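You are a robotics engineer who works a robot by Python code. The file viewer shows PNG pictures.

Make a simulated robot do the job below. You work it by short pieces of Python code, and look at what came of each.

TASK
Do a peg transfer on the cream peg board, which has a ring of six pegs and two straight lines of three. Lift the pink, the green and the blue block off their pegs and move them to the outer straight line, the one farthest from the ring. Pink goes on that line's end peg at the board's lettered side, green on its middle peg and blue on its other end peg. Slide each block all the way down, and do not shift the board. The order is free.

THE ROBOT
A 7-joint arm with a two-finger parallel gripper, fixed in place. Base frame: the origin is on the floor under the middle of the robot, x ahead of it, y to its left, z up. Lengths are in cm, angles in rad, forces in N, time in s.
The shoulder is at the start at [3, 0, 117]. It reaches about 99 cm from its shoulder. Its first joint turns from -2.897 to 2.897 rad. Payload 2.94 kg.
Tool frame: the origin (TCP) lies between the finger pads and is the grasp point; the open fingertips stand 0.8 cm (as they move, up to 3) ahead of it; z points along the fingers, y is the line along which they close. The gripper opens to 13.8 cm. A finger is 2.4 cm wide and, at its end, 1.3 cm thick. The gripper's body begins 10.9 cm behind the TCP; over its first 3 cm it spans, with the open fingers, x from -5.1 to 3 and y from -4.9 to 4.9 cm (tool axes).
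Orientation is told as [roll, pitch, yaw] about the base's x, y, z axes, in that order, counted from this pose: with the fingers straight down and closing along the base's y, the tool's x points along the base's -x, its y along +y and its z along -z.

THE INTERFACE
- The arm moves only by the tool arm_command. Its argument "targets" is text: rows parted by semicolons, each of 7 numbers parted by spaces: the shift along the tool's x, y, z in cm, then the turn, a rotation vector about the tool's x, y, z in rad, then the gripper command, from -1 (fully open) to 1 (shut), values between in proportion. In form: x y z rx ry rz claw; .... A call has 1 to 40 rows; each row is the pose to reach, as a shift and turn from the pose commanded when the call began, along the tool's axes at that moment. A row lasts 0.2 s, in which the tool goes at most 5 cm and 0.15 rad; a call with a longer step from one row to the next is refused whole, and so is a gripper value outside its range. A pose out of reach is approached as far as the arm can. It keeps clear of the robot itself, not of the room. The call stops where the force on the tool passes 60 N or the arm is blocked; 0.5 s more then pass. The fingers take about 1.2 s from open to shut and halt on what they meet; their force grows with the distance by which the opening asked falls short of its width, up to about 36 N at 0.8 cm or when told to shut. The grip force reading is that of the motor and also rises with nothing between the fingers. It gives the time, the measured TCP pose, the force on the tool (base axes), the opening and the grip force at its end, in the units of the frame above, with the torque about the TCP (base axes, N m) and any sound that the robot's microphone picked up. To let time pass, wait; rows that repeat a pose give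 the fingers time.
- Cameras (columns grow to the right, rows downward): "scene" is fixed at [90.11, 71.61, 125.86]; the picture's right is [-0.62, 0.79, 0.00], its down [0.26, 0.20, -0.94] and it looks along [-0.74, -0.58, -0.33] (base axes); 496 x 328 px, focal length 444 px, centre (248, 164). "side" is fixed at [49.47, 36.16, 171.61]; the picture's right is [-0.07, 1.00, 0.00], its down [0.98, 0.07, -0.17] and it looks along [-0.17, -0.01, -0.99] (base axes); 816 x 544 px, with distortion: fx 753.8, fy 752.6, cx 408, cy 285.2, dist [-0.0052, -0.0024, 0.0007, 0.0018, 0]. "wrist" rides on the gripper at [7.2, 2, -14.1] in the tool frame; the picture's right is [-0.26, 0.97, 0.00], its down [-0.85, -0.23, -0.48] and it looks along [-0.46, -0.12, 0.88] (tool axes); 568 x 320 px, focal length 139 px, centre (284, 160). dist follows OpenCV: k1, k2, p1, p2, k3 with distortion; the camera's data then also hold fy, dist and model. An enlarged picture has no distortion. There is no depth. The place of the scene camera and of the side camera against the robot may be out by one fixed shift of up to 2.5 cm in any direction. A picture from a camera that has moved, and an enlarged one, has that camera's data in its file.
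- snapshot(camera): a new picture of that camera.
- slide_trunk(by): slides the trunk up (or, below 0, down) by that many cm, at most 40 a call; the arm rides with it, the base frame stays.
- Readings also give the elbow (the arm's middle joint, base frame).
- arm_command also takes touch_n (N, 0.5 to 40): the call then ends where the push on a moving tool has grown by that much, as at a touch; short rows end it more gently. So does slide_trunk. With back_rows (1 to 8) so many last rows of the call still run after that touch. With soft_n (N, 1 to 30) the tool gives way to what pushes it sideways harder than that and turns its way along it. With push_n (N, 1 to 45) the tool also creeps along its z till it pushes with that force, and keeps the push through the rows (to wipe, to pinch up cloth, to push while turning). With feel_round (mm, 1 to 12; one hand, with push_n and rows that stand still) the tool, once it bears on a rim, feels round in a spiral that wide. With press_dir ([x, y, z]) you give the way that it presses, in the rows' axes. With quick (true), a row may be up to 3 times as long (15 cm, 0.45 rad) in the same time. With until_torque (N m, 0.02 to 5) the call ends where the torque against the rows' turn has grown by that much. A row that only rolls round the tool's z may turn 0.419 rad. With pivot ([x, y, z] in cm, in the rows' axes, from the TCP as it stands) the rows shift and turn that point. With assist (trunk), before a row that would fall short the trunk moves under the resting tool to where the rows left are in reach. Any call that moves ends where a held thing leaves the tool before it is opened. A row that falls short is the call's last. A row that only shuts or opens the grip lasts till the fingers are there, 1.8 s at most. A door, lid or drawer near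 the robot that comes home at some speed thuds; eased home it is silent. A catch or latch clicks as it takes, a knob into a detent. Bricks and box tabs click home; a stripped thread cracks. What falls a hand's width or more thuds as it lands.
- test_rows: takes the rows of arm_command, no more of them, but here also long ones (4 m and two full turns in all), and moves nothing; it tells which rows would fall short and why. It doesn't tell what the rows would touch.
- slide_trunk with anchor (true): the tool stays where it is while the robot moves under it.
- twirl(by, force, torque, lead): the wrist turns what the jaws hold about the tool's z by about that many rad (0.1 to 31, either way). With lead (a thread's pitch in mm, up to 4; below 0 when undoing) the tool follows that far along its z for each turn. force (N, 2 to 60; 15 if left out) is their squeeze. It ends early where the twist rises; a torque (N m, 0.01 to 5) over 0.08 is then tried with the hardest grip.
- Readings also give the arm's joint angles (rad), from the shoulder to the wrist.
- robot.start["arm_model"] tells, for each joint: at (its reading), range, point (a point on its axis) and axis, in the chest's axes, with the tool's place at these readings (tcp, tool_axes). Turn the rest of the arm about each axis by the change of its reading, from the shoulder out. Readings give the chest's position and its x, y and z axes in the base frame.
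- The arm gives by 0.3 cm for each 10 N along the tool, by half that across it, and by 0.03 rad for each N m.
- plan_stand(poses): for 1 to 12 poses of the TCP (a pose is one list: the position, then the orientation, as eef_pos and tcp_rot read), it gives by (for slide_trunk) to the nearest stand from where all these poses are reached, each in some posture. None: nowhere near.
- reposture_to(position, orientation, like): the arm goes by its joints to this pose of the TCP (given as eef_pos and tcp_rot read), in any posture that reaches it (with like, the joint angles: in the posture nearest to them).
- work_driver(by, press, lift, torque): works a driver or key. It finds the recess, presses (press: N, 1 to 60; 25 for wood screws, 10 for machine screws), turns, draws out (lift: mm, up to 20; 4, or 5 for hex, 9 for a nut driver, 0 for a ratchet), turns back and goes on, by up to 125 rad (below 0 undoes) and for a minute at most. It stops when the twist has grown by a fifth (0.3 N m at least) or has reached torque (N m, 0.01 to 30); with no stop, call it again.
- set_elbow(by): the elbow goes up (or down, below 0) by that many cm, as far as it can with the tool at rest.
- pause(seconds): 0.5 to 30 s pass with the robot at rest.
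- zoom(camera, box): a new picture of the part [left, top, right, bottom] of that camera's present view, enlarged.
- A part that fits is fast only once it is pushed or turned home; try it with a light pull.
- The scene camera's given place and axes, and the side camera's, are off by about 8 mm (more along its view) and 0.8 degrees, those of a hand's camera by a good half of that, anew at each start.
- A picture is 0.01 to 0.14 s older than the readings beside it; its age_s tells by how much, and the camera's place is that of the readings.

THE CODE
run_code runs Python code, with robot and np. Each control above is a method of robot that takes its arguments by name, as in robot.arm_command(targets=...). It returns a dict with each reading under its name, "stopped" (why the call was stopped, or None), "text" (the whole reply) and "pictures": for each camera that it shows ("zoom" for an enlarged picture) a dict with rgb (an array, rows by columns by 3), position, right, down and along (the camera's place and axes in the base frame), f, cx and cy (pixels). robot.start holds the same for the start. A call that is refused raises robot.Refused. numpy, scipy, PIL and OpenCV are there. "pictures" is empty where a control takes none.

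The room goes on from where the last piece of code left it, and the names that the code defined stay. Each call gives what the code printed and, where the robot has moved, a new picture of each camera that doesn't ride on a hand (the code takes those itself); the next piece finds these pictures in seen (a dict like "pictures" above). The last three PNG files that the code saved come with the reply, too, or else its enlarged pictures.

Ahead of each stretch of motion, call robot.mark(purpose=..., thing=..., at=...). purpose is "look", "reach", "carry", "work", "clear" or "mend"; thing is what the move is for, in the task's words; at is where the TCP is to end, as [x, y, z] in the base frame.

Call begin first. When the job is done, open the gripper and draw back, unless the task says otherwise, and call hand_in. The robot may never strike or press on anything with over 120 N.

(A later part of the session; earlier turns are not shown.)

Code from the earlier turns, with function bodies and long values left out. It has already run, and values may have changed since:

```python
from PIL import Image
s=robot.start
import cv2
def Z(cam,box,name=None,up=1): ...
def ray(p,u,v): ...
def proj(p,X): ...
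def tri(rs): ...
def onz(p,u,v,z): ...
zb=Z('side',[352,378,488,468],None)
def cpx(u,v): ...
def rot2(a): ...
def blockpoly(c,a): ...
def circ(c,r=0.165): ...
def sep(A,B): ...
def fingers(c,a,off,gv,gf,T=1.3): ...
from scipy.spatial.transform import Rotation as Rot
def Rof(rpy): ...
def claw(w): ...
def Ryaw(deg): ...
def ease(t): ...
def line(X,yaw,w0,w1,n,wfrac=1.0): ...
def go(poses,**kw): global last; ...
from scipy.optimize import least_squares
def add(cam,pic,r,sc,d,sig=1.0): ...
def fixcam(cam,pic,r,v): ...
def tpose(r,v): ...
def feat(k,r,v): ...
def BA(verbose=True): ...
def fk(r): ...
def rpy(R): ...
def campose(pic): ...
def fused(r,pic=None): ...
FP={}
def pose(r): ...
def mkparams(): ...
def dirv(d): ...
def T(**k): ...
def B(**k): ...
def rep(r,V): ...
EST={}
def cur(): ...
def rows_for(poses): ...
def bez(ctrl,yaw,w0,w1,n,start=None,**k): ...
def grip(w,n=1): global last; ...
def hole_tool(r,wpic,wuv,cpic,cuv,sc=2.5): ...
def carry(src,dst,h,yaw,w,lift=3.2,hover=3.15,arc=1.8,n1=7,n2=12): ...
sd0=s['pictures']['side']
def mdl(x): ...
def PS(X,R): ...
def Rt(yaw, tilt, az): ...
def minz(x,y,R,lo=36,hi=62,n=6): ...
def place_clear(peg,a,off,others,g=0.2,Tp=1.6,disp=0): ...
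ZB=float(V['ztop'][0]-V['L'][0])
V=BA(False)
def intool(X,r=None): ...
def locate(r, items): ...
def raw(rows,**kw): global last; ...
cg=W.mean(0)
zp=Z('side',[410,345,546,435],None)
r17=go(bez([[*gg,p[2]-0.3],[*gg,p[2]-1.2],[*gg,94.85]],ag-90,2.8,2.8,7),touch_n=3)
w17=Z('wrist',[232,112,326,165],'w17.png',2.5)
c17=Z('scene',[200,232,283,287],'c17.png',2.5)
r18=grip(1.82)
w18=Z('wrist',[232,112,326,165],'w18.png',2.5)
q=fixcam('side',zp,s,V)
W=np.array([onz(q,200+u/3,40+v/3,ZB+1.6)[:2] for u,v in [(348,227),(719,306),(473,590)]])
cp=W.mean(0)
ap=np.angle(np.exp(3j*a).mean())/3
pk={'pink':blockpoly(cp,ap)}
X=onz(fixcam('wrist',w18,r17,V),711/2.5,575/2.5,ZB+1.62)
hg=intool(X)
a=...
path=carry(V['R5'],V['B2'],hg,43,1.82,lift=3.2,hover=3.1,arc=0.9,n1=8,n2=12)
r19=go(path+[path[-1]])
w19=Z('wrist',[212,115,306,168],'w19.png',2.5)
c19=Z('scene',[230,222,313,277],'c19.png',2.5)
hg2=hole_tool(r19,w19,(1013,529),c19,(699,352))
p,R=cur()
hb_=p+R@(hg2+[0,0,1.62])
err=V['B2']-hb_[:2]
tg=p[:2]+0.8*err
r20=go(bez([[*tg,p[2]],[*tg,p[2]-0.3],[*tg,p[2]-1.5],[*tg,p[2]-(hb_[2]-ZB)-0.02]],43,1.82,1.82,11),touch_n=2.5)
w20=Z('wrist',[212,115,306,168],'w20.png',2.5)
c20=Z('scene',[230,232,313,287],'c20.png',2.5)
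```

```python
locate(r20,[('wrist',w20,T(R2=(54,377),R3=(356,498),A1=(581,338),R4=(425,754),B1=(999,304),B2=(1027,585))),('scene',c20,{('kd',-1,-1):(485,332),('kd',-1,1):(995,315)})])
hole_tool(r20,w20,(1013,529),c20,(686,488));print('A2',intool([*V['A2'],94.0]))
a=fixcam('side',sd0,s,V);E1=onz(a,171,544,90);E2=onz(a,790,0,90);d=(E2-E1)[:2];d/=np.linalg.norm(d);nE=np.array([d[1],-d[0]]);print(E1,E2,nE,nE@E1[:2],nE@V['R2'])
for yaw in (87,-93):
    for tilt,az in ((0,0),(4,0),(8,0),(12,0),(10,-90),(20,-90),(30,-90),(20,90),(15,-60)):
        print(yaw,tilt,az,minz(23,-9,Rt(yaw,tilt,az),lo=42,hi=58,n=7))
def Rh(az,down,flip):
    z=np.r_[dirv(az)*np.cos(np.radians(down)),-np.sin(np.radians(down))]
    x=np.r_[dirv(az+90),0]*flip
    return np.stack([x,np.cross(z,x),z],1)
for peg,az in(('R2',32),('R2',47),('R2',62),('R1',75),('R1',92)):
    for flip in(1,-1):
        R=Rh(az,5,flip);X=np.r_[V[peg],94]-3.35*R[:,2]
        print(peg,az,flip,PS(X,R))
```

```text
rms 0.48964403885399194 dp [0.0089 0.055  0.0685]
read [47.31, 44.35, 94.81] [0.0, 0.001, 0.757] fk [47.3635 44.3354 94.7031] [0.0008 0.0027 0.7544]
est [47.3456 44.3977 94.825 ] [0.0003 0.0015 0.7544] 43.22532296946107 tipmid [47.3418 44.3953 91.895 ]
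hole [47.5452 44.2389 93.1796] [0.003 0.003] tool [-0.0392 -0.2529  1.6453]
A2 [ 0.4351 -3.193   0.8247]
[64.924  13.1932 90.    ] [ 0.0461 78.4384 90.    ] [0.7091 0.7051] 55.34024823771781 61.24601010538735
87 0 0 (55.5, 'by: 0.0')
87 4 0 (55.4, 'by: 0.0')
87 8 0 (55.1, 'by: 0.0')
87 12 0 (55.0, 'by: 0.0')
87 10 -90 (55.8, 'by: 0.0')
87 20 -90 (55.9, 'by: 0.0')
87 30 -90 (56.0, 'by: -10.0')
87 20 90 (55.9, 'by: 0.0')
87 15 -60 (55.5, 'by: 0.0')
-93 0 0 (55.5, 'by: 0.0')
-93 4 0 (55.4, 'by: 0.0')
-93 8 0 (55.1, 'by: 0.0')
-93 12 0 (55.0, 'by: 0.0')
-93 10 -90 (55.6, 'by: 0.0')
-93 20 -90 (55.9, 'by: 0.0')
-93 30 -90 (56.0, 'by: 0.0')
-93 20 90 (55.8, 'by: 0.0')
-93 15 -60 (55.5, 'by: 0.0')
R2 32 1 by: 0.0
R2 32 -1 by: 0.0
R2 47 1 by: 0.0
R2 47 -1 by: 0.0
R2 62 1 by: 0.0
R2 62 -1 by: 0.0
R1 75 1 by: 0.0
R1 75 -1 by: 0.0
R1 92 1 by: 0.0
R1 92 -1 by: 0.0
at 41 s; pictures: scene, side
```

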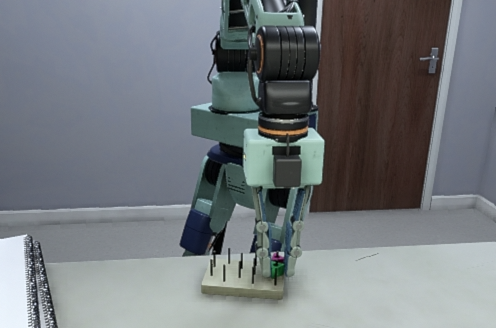

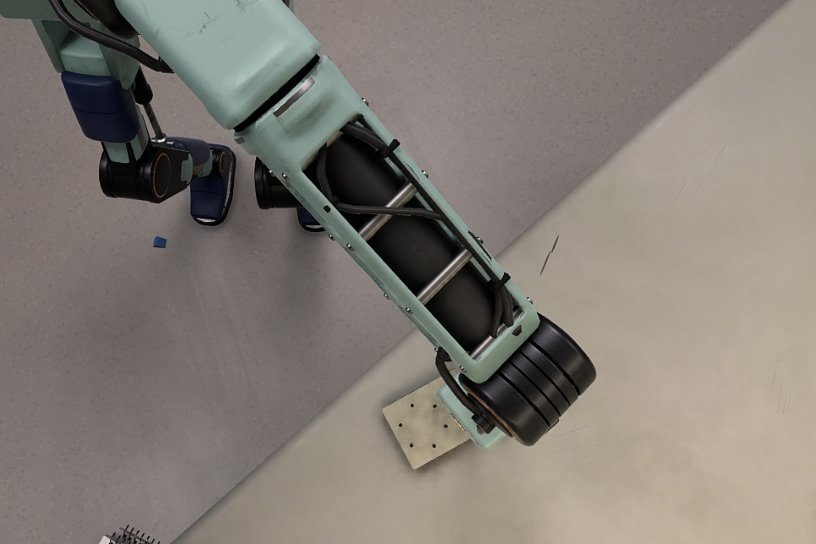

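```python
def okp(X,R): return 'None' not in PS(np.array(X)-2.9*R[:,2],R)
def minx(y,z,R,lo=14,hi=36,n=8):
    if not okp([hi,y,z],R): return None
    for i in range(n):
        m=(lo+hi)/2
        if okp([m,y,z],R): hi=m
        else: lo=m
    return round(hi,2)
for yaw,tilt in((0,0),(87,0),(87,8),(87,15),(87,22),(0,22)):
    print(yaw,tilt,[(z,minx(-9,z,Rt(yaw,tilt,0))) for z in (40,43,45,50,54)])
for x,y in((23,-9),(25,-9),(26,-9),(25,0)):
    print(x,y,[(yaw,tilt,minz(x,y,Rt(yaw,tilt,0),lo=41,hi=47,n=7)) for yaw,tilt in((0,0),(0,8),(87,0),(87,15),(87,20))])
```

```text
0 0 [(40, 29.12), (43, 28.95), (45, 22.25), (50, 22.25), (54, 22.25)]
87 0 [(40, 30.24), (43, 29.47), (45, 24.57), (50, 24.14), (54, 23.62)]
87 8 [(40, 29.81), (43, 28.44), (45, 23.54), (50, 23.54), (54, 23.28)]
87 15 [(40, 29.64), (43, 26.63), (45, 23.11), (50, 23.11), (54, 23.2)]
87 22 [(40, 29.55), (43, 26.63), (45, 23.02), (50, 23.02), (54, 23.02)]
0 22 [(40, 28.95), (43, 27.92), (45, 22.16), (50, 22.16), (54, 22.16)]
23 -9 [(0, 0, (44.2, 'by: -20.0')), (0, 8, (43.3, 'by: 0.0')), (87, 0, None), (87, 15, None), (87, 20, None)]
25 -9 [(0, 0, (43.2, 'by: -20.0')), (0, 8, (43.3, 'by: 0.0')), (87, 0, (43.2, 'by: 0.0')), (87, 15, (43.6, 'by: -20.0')), (87, 20, (43.8, 'by: 0.0'))]
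26 -9 [(0, 0, (43.2, 'by: -10.0')), (0, 8, (43.3, 'by: 0.0')), (87, 0, (43.2, 'by: 0.0')), (87, 15, (43.5, 'by: 0.0')), (87, 20, (43.6, 'by: 0.0'))]
25 0 [(0, 0, (43.2, 'by: -20.0')), (0, 8, (43.3, 'by: 0.0')), (87, 0, (43.2, 'by: 0.0')), (87, 15, (43.7, 'by: 0.0')), (87, 20, (43.8, 'by: 0.0'))]
at 41 s; pictures: scene, side
```

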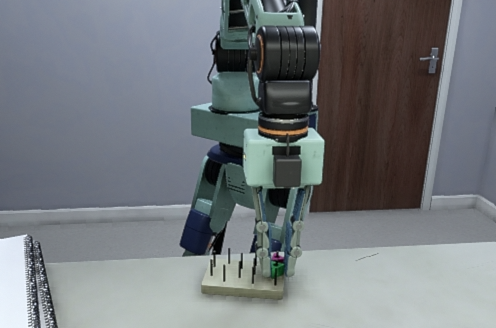

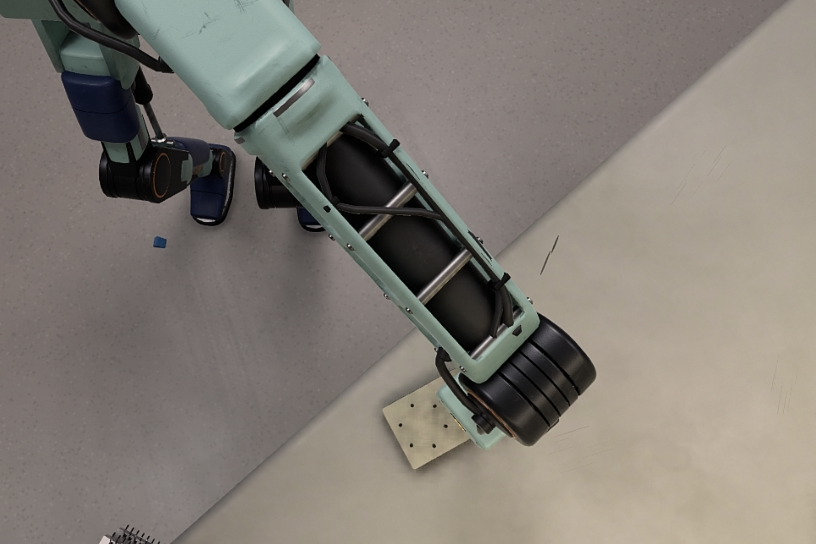

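```python
ims=[]
for i in range(4):
    s7=Z('side',[92,197,228,287],None);ims.append(s7['rgb'].astype(float))
im=np.mean(ims,0)
crop=im[225:325,355:465]
Image.fromarray(np.clip(crop*1.6,0,255).astype(np.uint8)).resize((1320,1200),Image.BICUBIC).save('bl.png')
from scipy.spatial import ConvexHull
from scipy import ndimage as ndi
def blockpts(H=1.62,RVv=1.262,RFf=0.712,ch=0.04):
    out=[]
    for z,dr in((-H/2,ch),(-H/2+ch,0),(H/2-ch,0),(H/2,ch)):
        for k in range(3):
            out.append([*(rot2(k*2*np.pi/3)@[RVv-dr,0]),z])
            for sgn in(-1,1): out.append([*(rot2(k*2*np.pi/3+np.pi/3)@(np.array([RFf,sgn*0.9])*(1-dr/1.15))),z])
    return np.array(out)
BP=blockpts()
def contour(mask,up=6):
    m=cv2.resize(mask.astype(np.float32),None,fx=up,fy=up,interpolation=cv2.INTER_CUBIC)
    cs,_=cv2.findContours((m>0).astype(np.uint8),cv2.RETR_EXTERNAL,cv2.CHAIN_APPROX_NONE)
    return (max(cs,key=cv2.contourArea)[:,0,:]+0.5)/up
def hulld(q,X,pts):
    h=ConvexHull(proj(q,X));return (pts@h.equations[:,:2].T+h.equations[:,2]).max(1)
Rlie=np.array([[0,0,1.],[0,-1,0],[1,0,0]])
q=fixcam('side',s7,s,V)
bg=im[230:240,360:370].mean((0,1));fg=im[270:280,420:430].mean((0,1));print(bg,fg)
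for nm,m in(('R',(bg[0]+fg[0])/2-im[...,0]),('B-R',(im[...,2]-im[...,0])-((bg[2]-bg[0])+(fg[2]-fg[0]))/2)):
    pts=contour(m[225:325,355:465])[::5]+[355,225]
    so=least_squares(lambda x:hulld(q,BP@(Rot.from_euler('z',x[3]).as_matrix()@Rlie).T+x[:3],pts),[23,-9,42,0],loss='soft_l1',f_scale=.5)
    print(nm,so.x,'base',so.x[2]-0.712,'rms',so.fun.std())
# same method on the standing blue block in the first picture, as a check
im0=zb['rgb'].astype(float);q0=fixcam('side',zb,s,V)
bg=im0[330:340,340:350].mean((0,1));fg=im0[250:256,250:265].mean((0,1))
pts=contour(((im0[...,2]-im0[...,0])-((bg[2]-bg[0])+(fg[2]-fg[0]))/2)[230:370,215:365])[::5]+[215,230]
so=least_squares(lambda x:hulld(q0,BP@Rot.from_euler('z',x[3]).as_matrix().T+x[:3],pts),[51.4,36.1,92.3,0.07],loss='soft_l1',f_scale=.5);print(so.x,ZB+.81,so.fun.std())
```

```text
5.96 times; it has an f, cx and cy of its own (542, 816, 3) 4495.1 1891.1 530.1
5.96 times; it has an f, cx and cy of its own (542, 816, 3) 4495.1 1891.1 530.1
5.96 times; it has an f, cx and cy of its own (542, 816, 3) 4495.1 1891.1 530.1
5.96 times; it has an f, cx and cy of its own (542, 816, 3) 4495.1 1891.1 530.1
[121.97 113.44 110.8 ] [30.5325 53.96   83.2125]
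R [23.2933 -8.7562 42.3642 -0.0595] base 41.652237638637345 rms 0.408763021561143
B-R [23.021  -9.1966 41.1383 -0.0665] base 40.42625766736452 rms 0.28305292186806985
[51.4417 36.1188 89.9172  0.0715] 92.32090592267245 0.26681386048617933
at 41 s; pictures: bl.png
```

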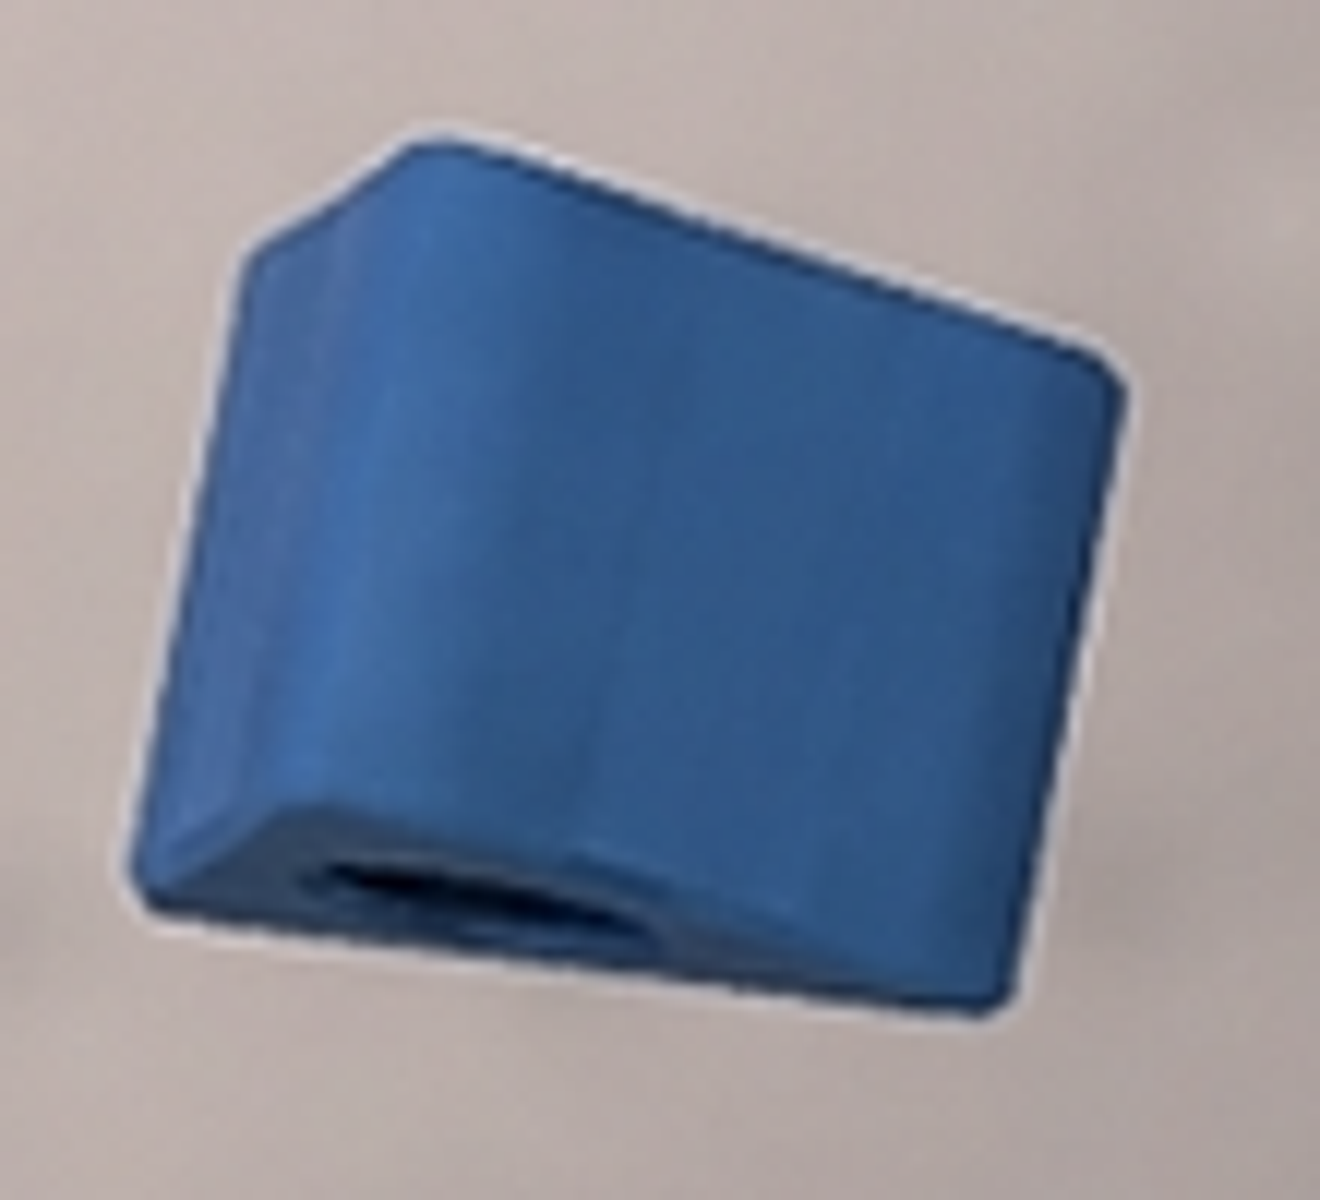

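```python
from scipy.interpolate import CubicSpline, PchipInterpolator
from scipy.spatial.transform import Slerp
def spline_path(P_,Ra,Rb,w0,w1,n,rot=(0.05,0.9),v0=0.0,ramp=0.25):
    P_=np.array(P_,float);d=np.r_[0,np.cumsum(np.linalg.norm(np.diff(P_,axis=0),axis=1))]
    cs=PchipInterpolator(d,P_);tt=np.linspace(0,d[-1],2000);Q=cs(tt);L=np.r_[0,np.cumsum(np.linalg.norm(np.diff(Q,axis=0),axis=1))]
    t=(np.arange(n)+0.5)/n;vel=np.minimum(1,np.minimum(v0+t/ramp,(1-t)/ramp));sarr=np.cumsum(vel)/vel.sum()
    rv=Rot.from_matrix(Ra.T@Rb).as_rotvec();out=[]
    for i,e in enumerate(sarr):
        X=cs(np.interp(e*L[-1],L,tt));er=ease(np.clip(((i+1)/n-rot[0])/(rot[1]-rot[0]),0,1))
        out.append((X,Ra@Rot.from_rotvec(rv*er).as_matrix(),w0 if i<3 else w1))
    return out
def chk(path):
    p,R=cur();mx=mr=0
    for X,Rr,w in path:
        mx=max(mx,np.linalg.norm(X-p));mr=max(mr,Rot.from_matrix(R.T@Rr).magnitude());p,R=X,Rr
    print('rows',len(path),'max step',mx,mr);t=robot.test_rows(targets=rows_for(path))['text'];print(t);return t
e20=cur();p,R=e20
Rb=Rt(86.5,10,0)
hov=np.array([23.45,-8.55,43.4])-Rb[:,2]*(2.9+5.5)+[0.6,0,0]
up=[(p+[0,0,2.9*(i/5)**1.5],R,2.35) for i in range(1,6)]
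a0=up[-1][0]
path=up+spline_path([a0,a0+[-0.2,-0.6,2],[44,32,103],[39,6,101],[37.5,-6,88],[33,-8.6,70],hov-Rb[:,2]*5,hov],R,Rb,2.35,2.35,35,v0=0.2,ramp=0.22)
for X,_,_ in path[::3]: print(X,round(nE@X[:2],1))
t=chk(path)
```

```text
[47.3456 44.3977 95.0844] 64.9
[47.3456 44.3977 96.9001] 64.9
[47.1133 43.6957 99.8417] 64.2
[ 45.4374  37.7349 102.3539] 58.8
[ 43.1145  28.0225 102.9504] 50.3
[ 41.0499  17.9177 102.438 ] 41.7
[ 39.2717   7.8106 101.3064] 33.4
[38.3025 -0.9114 96.3848] 26.5
[37.4409 -6.1061 87.6144] 22.2
[35.3077 -8.0544 77.7115] 19.4
[32.137  -8.5969 67.9204] 16.7
[27.4053 -8.5556 59.4561] 13.4
[25.7773 -8.55   53.666 ] 12.3
[25.5086 -8.55   51.6724] 12.1
rows 40 max step 3.4424778742793616 0.03900950812520942
every row is in reach
at 41 s; pictures: scene, side
```

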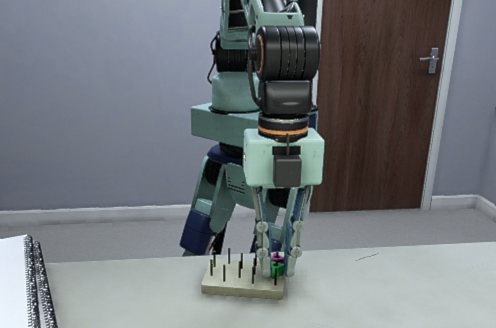

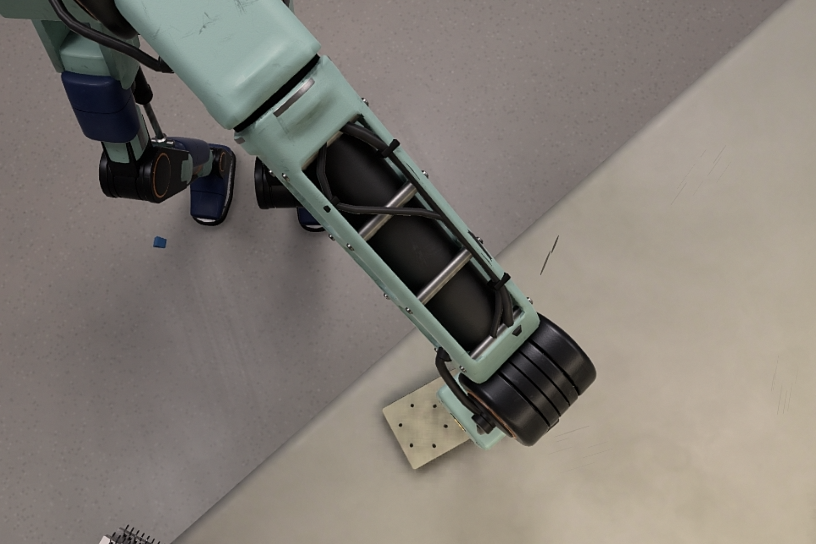

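```python
robot.mark(purpose='clear',thing='green block',at=[float(x) for x in a0])
r21=grip(2.35);EST[r21['time_s']]=e20
assert r21['width']>2.2
robot.mark(purpose='mend',thing='blue block',at=[24.0,-8.55,46.3])
r22=go(path)
wf=robot.snapshot(camera='wrist')['pictures']['wrist']
FP[r22['time_s']]=fused(r22,wf)
Image.fromarray(wf['rgb']).resize((1420,800),Image.LANCZOS).save('w22f.png')
w22=Z('wrist',[232,100,326,153],'w22.png',2.5)
s22=Z('side',[92,197,228,287],'s22.png',1.5)
```

```text
time_s: 41.2
eef_pos: [47.31, 44.35, 94.8]
tcp_rot: [0.0, 0.001, 0.755]
force: [-1.4, 1.1, -0.5]
mean force: [0.02, 0.1, 0.04]
moment: [0.01, 0.03, -0.02]
width: 2.33
grasp_force: 0.1
joint angles: [-0.717, 0.922, 0.127, 1.168, -0.115, 1.061, 0.096]
elbow: [25.45, 20.67, 136.14]
joints allow a turn about the tool's z of: [3.316, -3.491]
trunk travel left (down, up): [-39.1, 6.3]
chest position: [0.03, -0.07, 117.05]
chest axes: [[1.0, 0.0, 0.0], [0.0, 1.0, 0.0], [0.0, 0.0, 1.0]]
time_s: 49.6
eef_pos: [25.24, -8.42, 51.57]
tcp_rot: [0.174, 0.006, 1.506]
force: [0.1, 0.9, 0.1]
moment: [0.01, 0.02, 0.0]
width: 2.33
grasp_force: 0.0
joint angles: [0.216, 1.599, -0.07, 1.862, -0.251, -0.15, -1.482]
elbow: [37.93, -7.98, 112.59]
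joints allow a turn about the tool's z of: [6.283, -3.142]
trunk travel left (down, up): [-39.1, 6.3]
chest position: [0.03, -0.07, 117.01]
chest axes: [[1.0, 0.0, 0.0], [0.0, 1.0, 0.0], [0.0, 0.0, 1.0]]
6.04 times; it has an f, cx and cy of its own (320, 568, 3) 837.5 314.2 362.3
5.96 times; it has an f, cx and cy of its own (542, 816, 3) 4495.1 1891.1 530.1
at 50 s; pictures: scene, side, w22f.png, w22.png, s22.png
```

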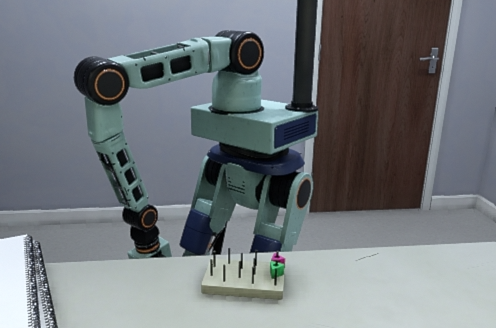

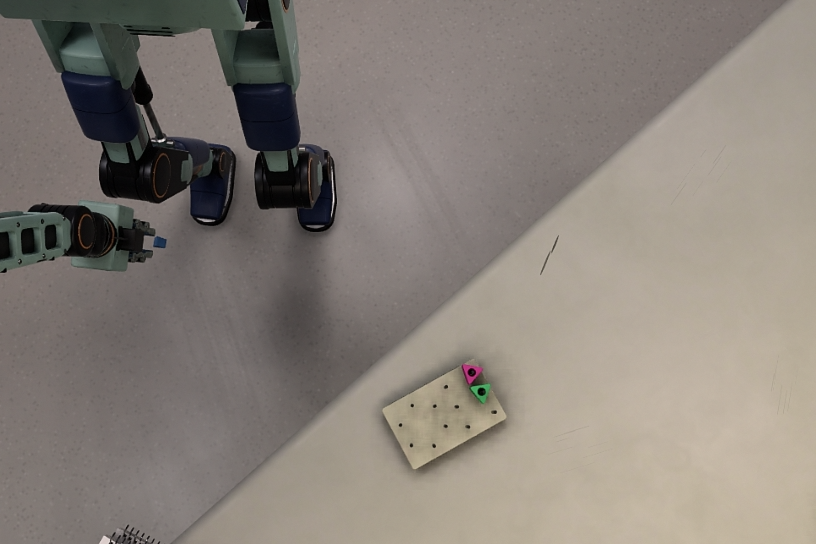

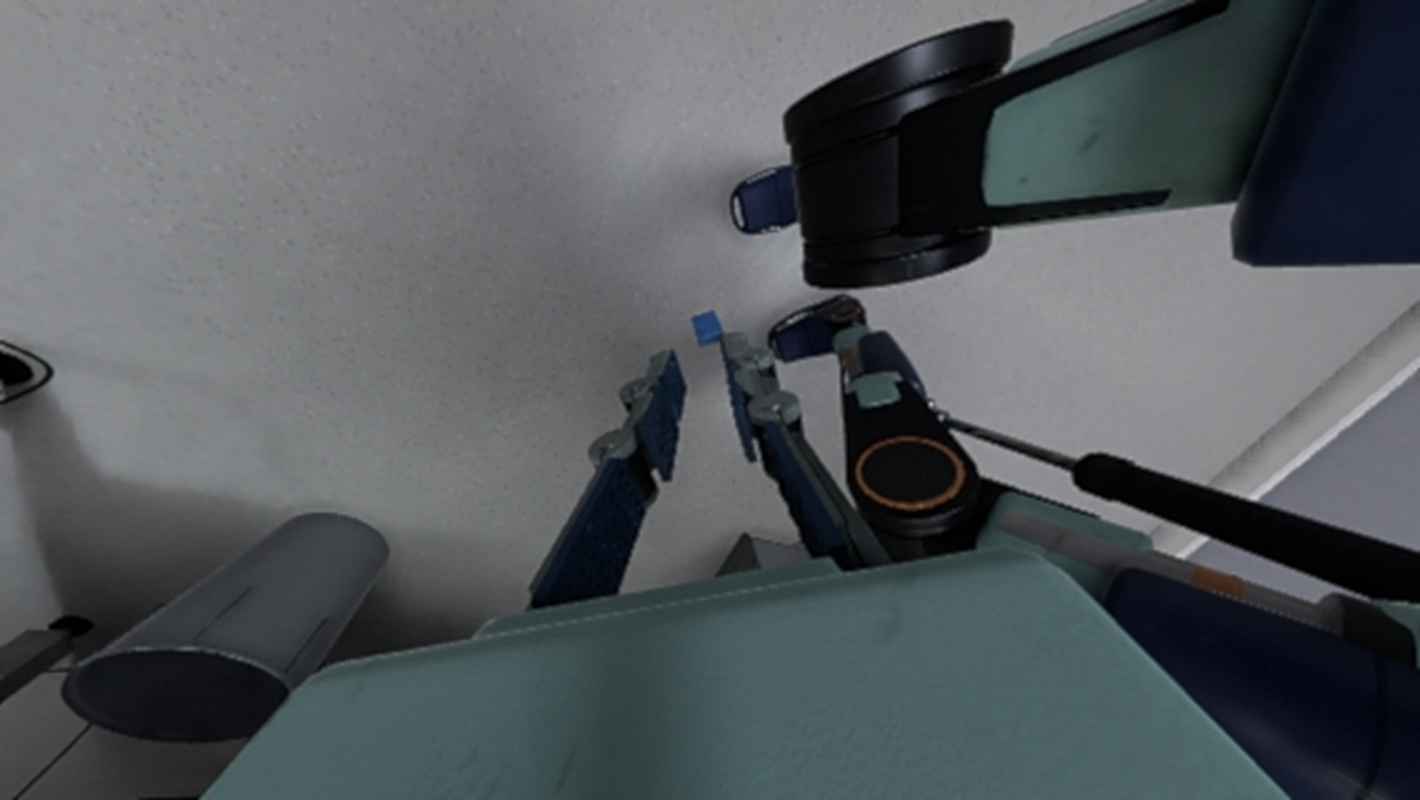

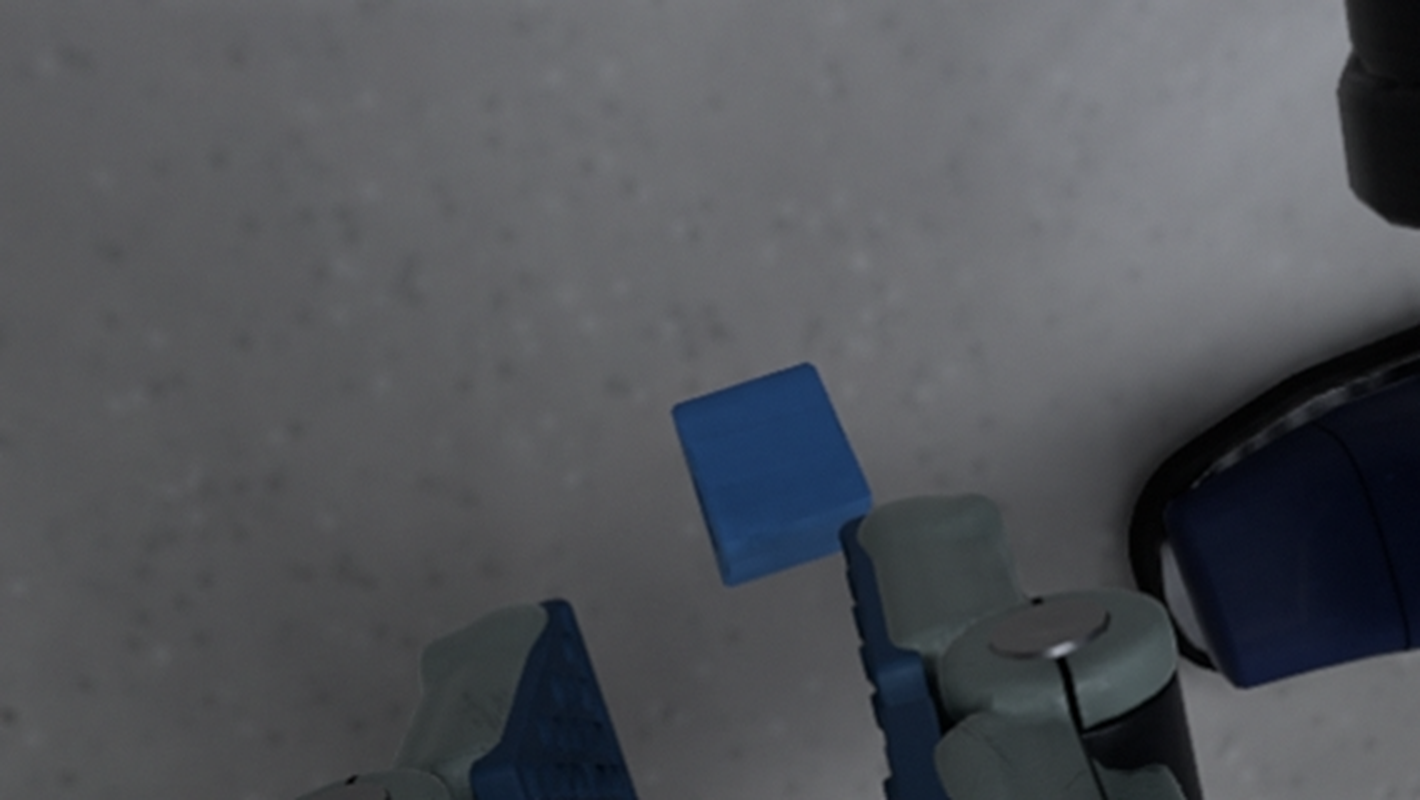

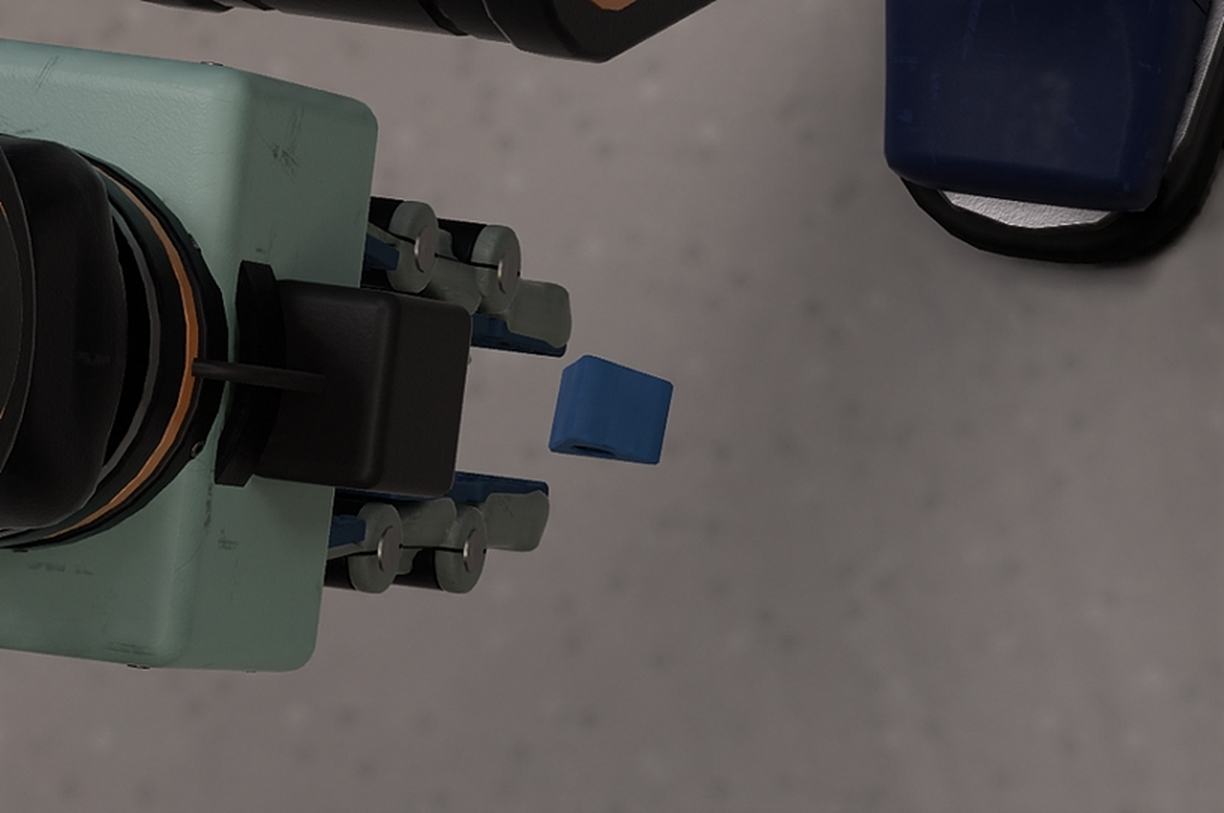

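```python
def sidefix(pic,r,d,zt=2.88):
    t=r['time_s'];V[('zt',t)]=np.array([zt]);V[('dw',t)]=np.zeros(2)
    q=fixcam('side',pic,r,V)
    e=np.array([np.array(uv)/1.5-proj(q,feat(k,r,V)) for k,uv in d.items()]);print('side offs',e.mean(0),e.std(0))
    q['cx']+=e[:,0].mean();q['cy']+=e[:,1].mean();return q
qs=sidefix(s22,r22,{('kd',-1,1):(508,272),('km',-1,1):(425,249),('kd',-1,-1):(474,551),('km',-1,-1):(389,548),('tip',-1,1):(559,348),('tip',-1,-1):(541,489)})
qw=fixcam('wrist',w22,r22,V)
def bluepts(pic,box,fgxy,bgxy):
    im=pic['rgb'].astype(float) if isinstance(pic,dict) else pic
    d=im[...,2]-im[...,0]
    th=(d[fgxy[1]-2:fgxy[1]+3,fgxy[0]-2:fgxy[0]+3].mean()+d[bgxy[1]-2:bgxy[1]+3,bgxy[0]-2:bgxy[0]+3].mean())/2
    return contour((d-th)[box[1]:box[3],box[0]:box[2]])[::5]+box[:2]
pts_s=bluepts(im,[355,225,465,325],(425,275),(365,235))
pts_w=bluepts(w22,[255,135,360,245],(305,180),(260,200));pts_w=pts_w[~((pts_w[:,0]>330)&(pts_w[:,1]>200))]
def blk(x): return (BP*[x[4],x[4],x[5]])@(Rot.from_euler('z',x[3]).as_matrix()@Rlie).T+x[:3]
so=least_squares(lambda x:np.r_[hulld(qs,blk(x),pts_s),hulld(qw,blk(x),pts_w)],[23.4,-8.5,43,-.06,1,1],loss='soft_l1',f_scale=.5)
print(so.x,so.fun.std(),'base',so.x[2]-0.71,'ridge',so.x[2]+1.25);XB=so.x.copy()
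print(cur()[0],rpy(cur()[1]))
```

```text
side offs [-1.3046  2.4231] [0.2426 0.5856]
[23.4199 -8.3491 43.4329 -0.068   0.9723  0.992 ] 0.3255992880318817 base 42.72289193611431 ridge 44.68289193611431
[25.2069 -8.4779 51.5795] [0.1748 0.0055 1.5054]
at 50 s; pictures: none, as the robot has not moved
```

```python
yawb=90+np.degrees(XB[3]);azb=np.degrees(XB[3]);print(yawb)
for tilt in (9,10,11,12,14):
    out=[]
    for dx in (-0.1,0,0.1,0.2):
        Rb=Rt(yawb,tilt,azb);tip=np.r_[XB[:2]+dx*dirv(azb),44.05]
        t=robot.test_rows(targets=rows_for([(tip-Rb[:,2]*(2.85+k),Rb,2.35) for k in(3,1.5,0)]))['text']
        out.append((dx,'ok' if 'every' in t else t[:110]))
    print(tilt,out)
```

```text
86.10478523872423
9 [(-0.1, "would fall short: row 3 (row 3: the arm would meet the robot's body; short by 1.8 cm and 0.0 rad; no clear pos"), (0, "would fall short: row 3 (row 3: the arm would meet the robot's body; short by 1.0 cm and 0.0 rad; no clear pos"), (0.1, 'ok'), (0.2, 'ok')]
10 [(-0.1, "would fall short: row 3 (row 3: the arm would meet the robot's body; short by 1.1 cm and 0.0 rad; no clear pos"), (0, 'ok'), (0.1, 'ok'), (0.2, 'ok')]
11 [(-0.1, "would fall short: row 3 (row 3: the arm would meet the robot's body; short by 0.4 cm and 0.0 rad; no clear pos"), (0, 'ok'), (0.1, 'ok'), (0.2, 'ok')]
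12 [(-0.1, 'ok'), (0, 'ok'), (0.1, 'ok'), (0.2, 'ok')]
14 [(-0.1, 'ok'), (0, 'ok'), (0.1, 'ok'), (0.2, 'ok')]
at 50 s; pictures: scene, side
```

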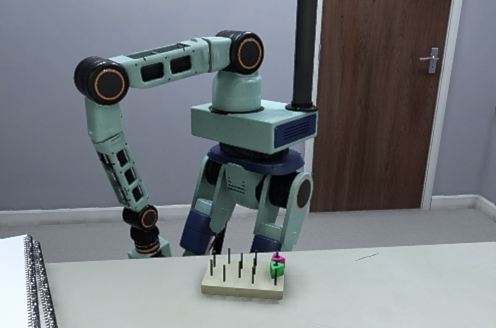

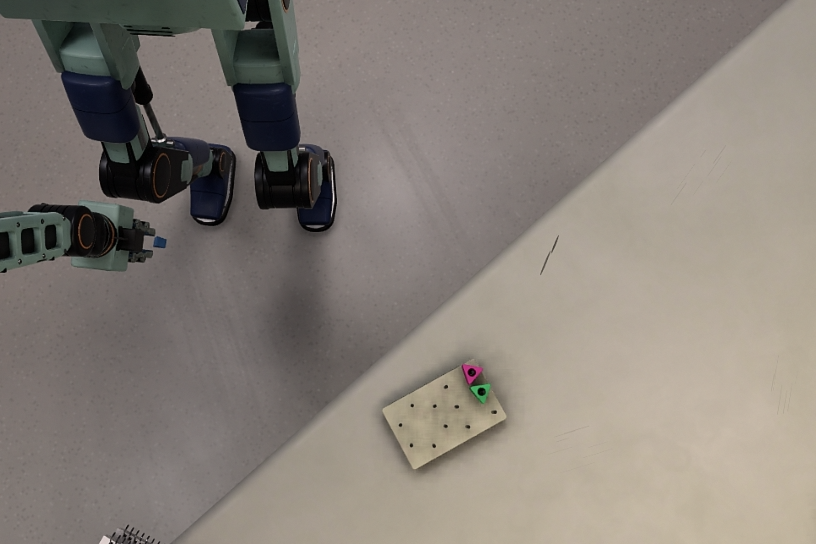

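```python
def bezR(ctrl,Rb,w,n,start=None):
    p,R=start or cur();C=np.array([p]+[np.array(c,float) for c in ctrl]);rv=Rot.from_matrix(R.T@Rb).as_rotvec();out=[]
    for i in range(1,n+1):
        e=ease(i/n);Q=C.copy()
        while len(Q)>1: Q=Q[:-1]*(1-e)+Q[1:]*e
        out.append((Q[0],R@Rot.from_rotvec(rv*e).as_matrix(),w))
    return out
Rb=Rt(yawb,11,azb);tipb=np.r_[XB[:2]+0.06*dirv(azb),44.03];Gb=tipb-Rb[:,2]*2.85
path=bezR([Gb-Rb[:,2]*2.5,Gb-Rb[:,2]*1.25],Rb,2.35,8)
r23=go(path+[path[-1]],touch_n=3)
w23=Z('wrist',[232,115,326,168],'w23.png',2.5)
FP[r23['time_s']]=fused(r23,w23)
s23=Z('side',[92,197,228,287],None)
Image.fromarray(np.clip(s23['rgb'][170:390,260:520]*1.5,0,255).astype(np.uint8)).resize((260*5,220*5),Image.LANCZOS).save('s23.png')
```

```text
time_s: 51.9
eef_pos: [24.32, -8.32, 48.13]
tcp_rot: [0.187, 0.006, 1.507]
force: [0.6, -0.6, 0.9]
moment: [0.0, 0.0, -0.03]
width: 2.33
grasp_force: 0.1
joint angles: [0.22, 1.698, -0.068, 1.761, -0.255, -0.138, -1.471]
elbow: [37.43, -7.67, 109.29]
joints allow a turn about the tool's z of: [6.283, -3.142]
trunk travel left (down, up): [-39.1, 6.3]
chest position: [0.03, -0.07, 117.01]
chest axes: [[1.0, 0.0, 0.0], [0.0, 1.0, 0.0], [0.0, 0.0, 1.0]]
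6.04 times; it has an f, cx and cy of its own (320, 568, 3) 837.5 314.2 271.7
5.96 times; it has an f, cx and cy of its own (542, 816, 3) 4495.1 1891.1 530.1
at 52 s; pictures: scene, side, w23.png, s23.png
```

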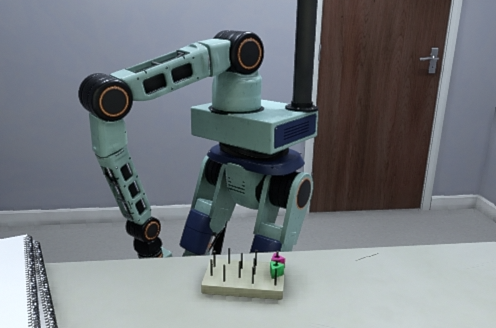

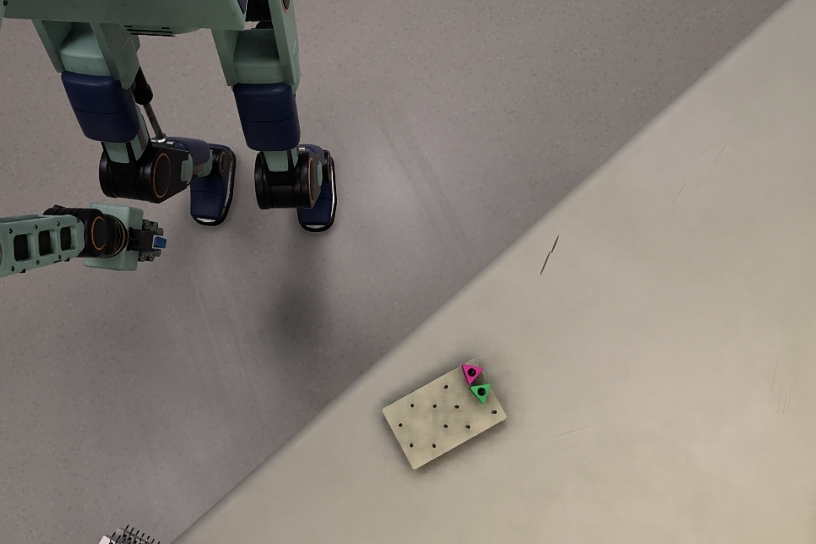

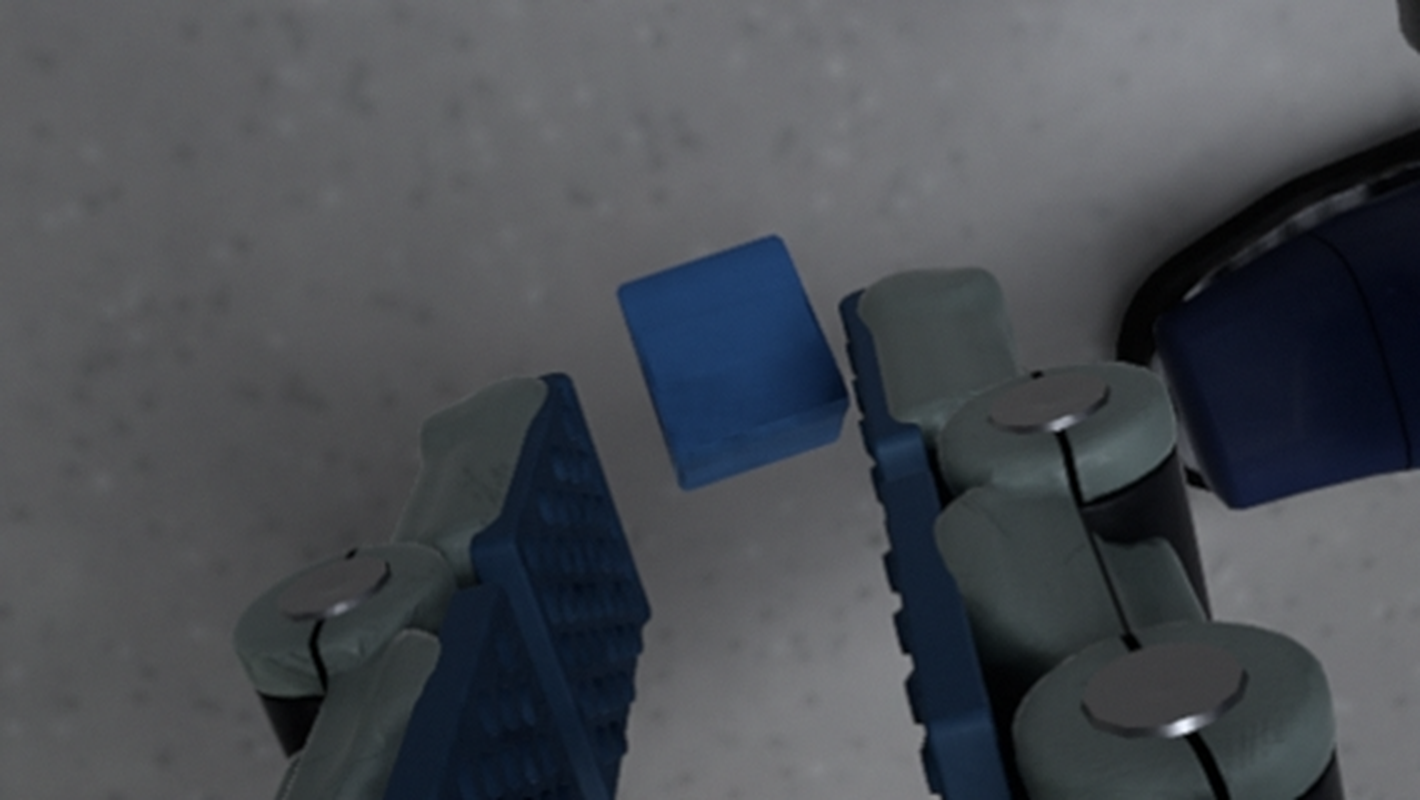

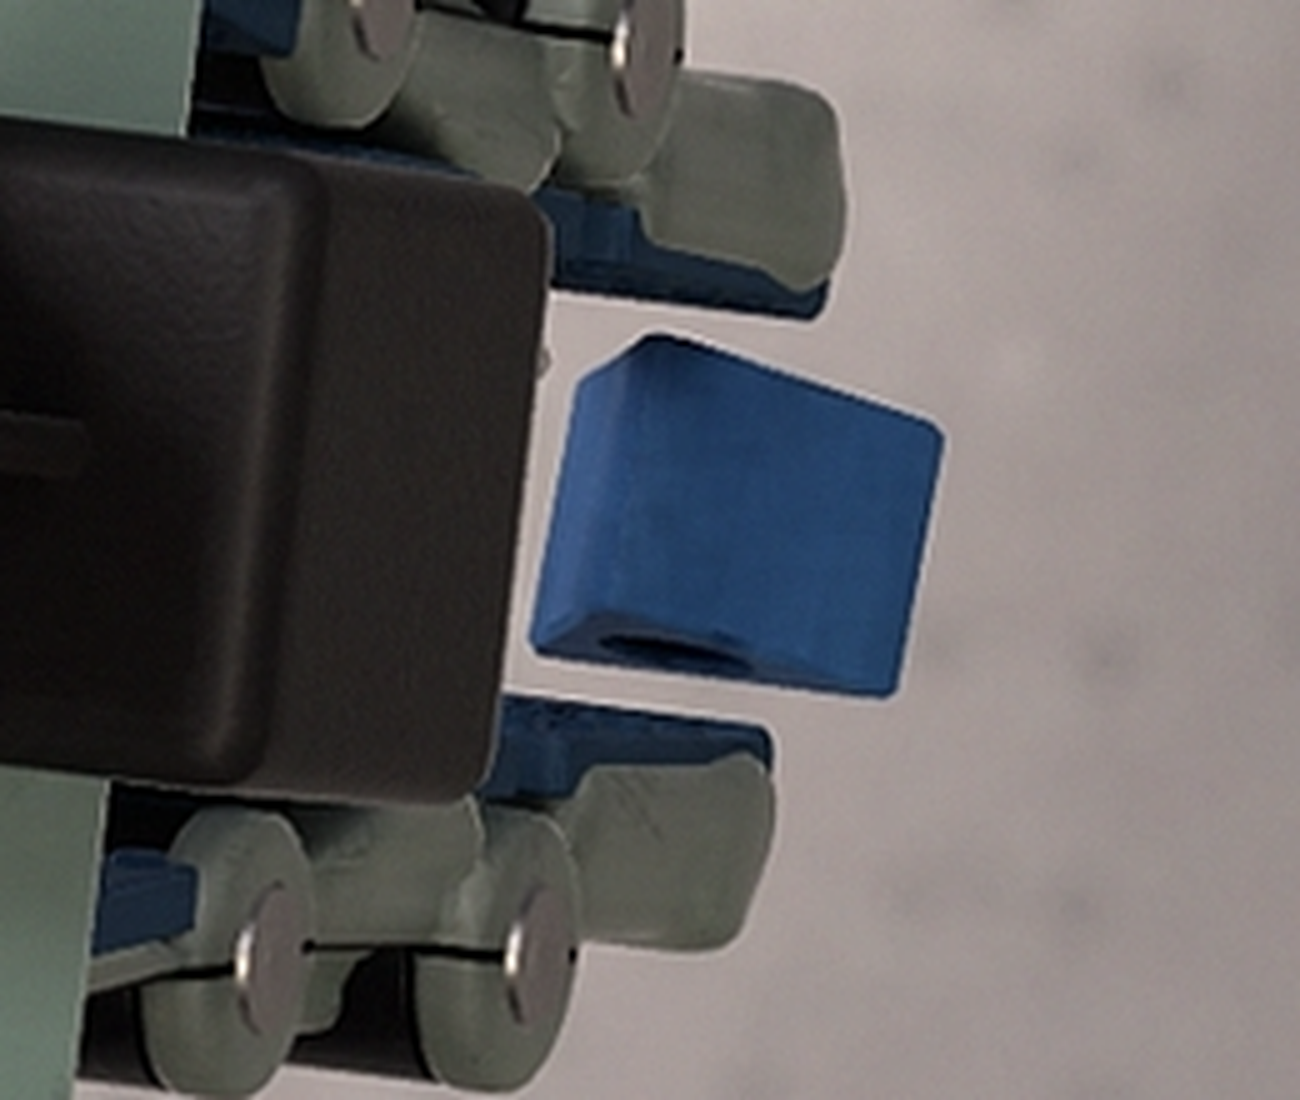

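```python
def sp(u,v): return ((260+u/5)*1.5,(170+v/5)*1.5)
qs=sidefix(s23,r23,{('kd',-1,1):sp(646,45),('kd',-1,-1):sp(540,958),('km',-1,-1):sp(273,958),('tip',-1,1):sp(810,298),('tip',-1,-1):sp(753,752)})
qw=fixcam('wrist',w23,r23,V)
pts_w=bluepts(w23,[240,85,339,202],(290,140),(255,180));pts_w=pts_w[pts_w[:,0]<333]
so=least_squares(lambda x:np.r_[hulld(qs,blk(x),pts_s),hulld(qw,blk(x),pts_w)],XB,loss='soft_l1',f_scale=.5)
print(so.x,so.fun.std());XB=so.x.copy()
ri=intool([*(XB[:2]-0.805*dirv(azb)),XB[2]+1.24]);ro=intool([*(XB[:2]+0.805*dirv(azb)),XB[2]+1.24]);print(ri,ro,intool(XB[:3]))
tipb=np.r_[XB[:2]+0.08*dirv(azb),XB[2]+0.58];Gb=tipb-Rb[:,2]*2.85;print(intool(Gb))
assert ri[1]<1.1 and abs(intool(Gb)[1])<0.2
path=bezR([Gb-Rb[:,2]*0.8,Gb],Rb,2.35,6)
r24=go(path+[path[-1]],touch_n=2.5)
w24=Z('wrist',[232,115,326,168],'w24.png',2.5)
FP[r24['time_s']]=fused(r24,w24)
s24=Z('side',[92,197,228,287],None)
Image.fromarray(np.clip(s24['rgb'][170:390,260:520]*1.5,0,255).astype(np.uint8)).resize((260*5,220*5),Image.LANCZOS).save('s24.png')
```

```text
side offs [0.2764 0.8892] [0.271  0.5232]
[23.4863 -8.3728 43.4843 -0.0638  0.9724  0.9881] 0.9090955979278287
[0.0321 1.0004 3.636 ] [ 0.0345 -0.5816  3.3368] [ 0.0269 -0.021   4.7048]
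[ 0.0453 -0.0063  1.2701]
time_s: 53.5
eef_pos: [24.01, -8.48, 46.85]
tcp_rot: [0.198, 0.004, 1.507]
force: [-0.5, 0.3, 0.2]
moment: [-0.02, 0.02, 0.01]
width: 2.33
grasp_force: 0.1
joint angles: [0.225, 1.733, -0.065, 1.714, -0.26, -0.113, -1.47]
elbow: [36.93, -8.11, 107.85]
joints allow a turn about the tool's z of: [0.0, -0.175]
trunk travel left (down, up): [-39.1, 6.3]
chest position: [0.03, -0.07, 117.01]
chest axes: [[1.0, 0.0, 0.0], [0.0, 1.0, 0.0], [0.0, 0.0, 1.0]]
6.04 times; it has an f, cx and cy of its own (320, 568, 3) 837.5 314.2 271.7
5.96 times; it has an f, cx and cy of its own (542, 816, 3) 4495.1 1891.1 530.1
at 54 s; pictures: scene, side, w24.png, s24.png
```

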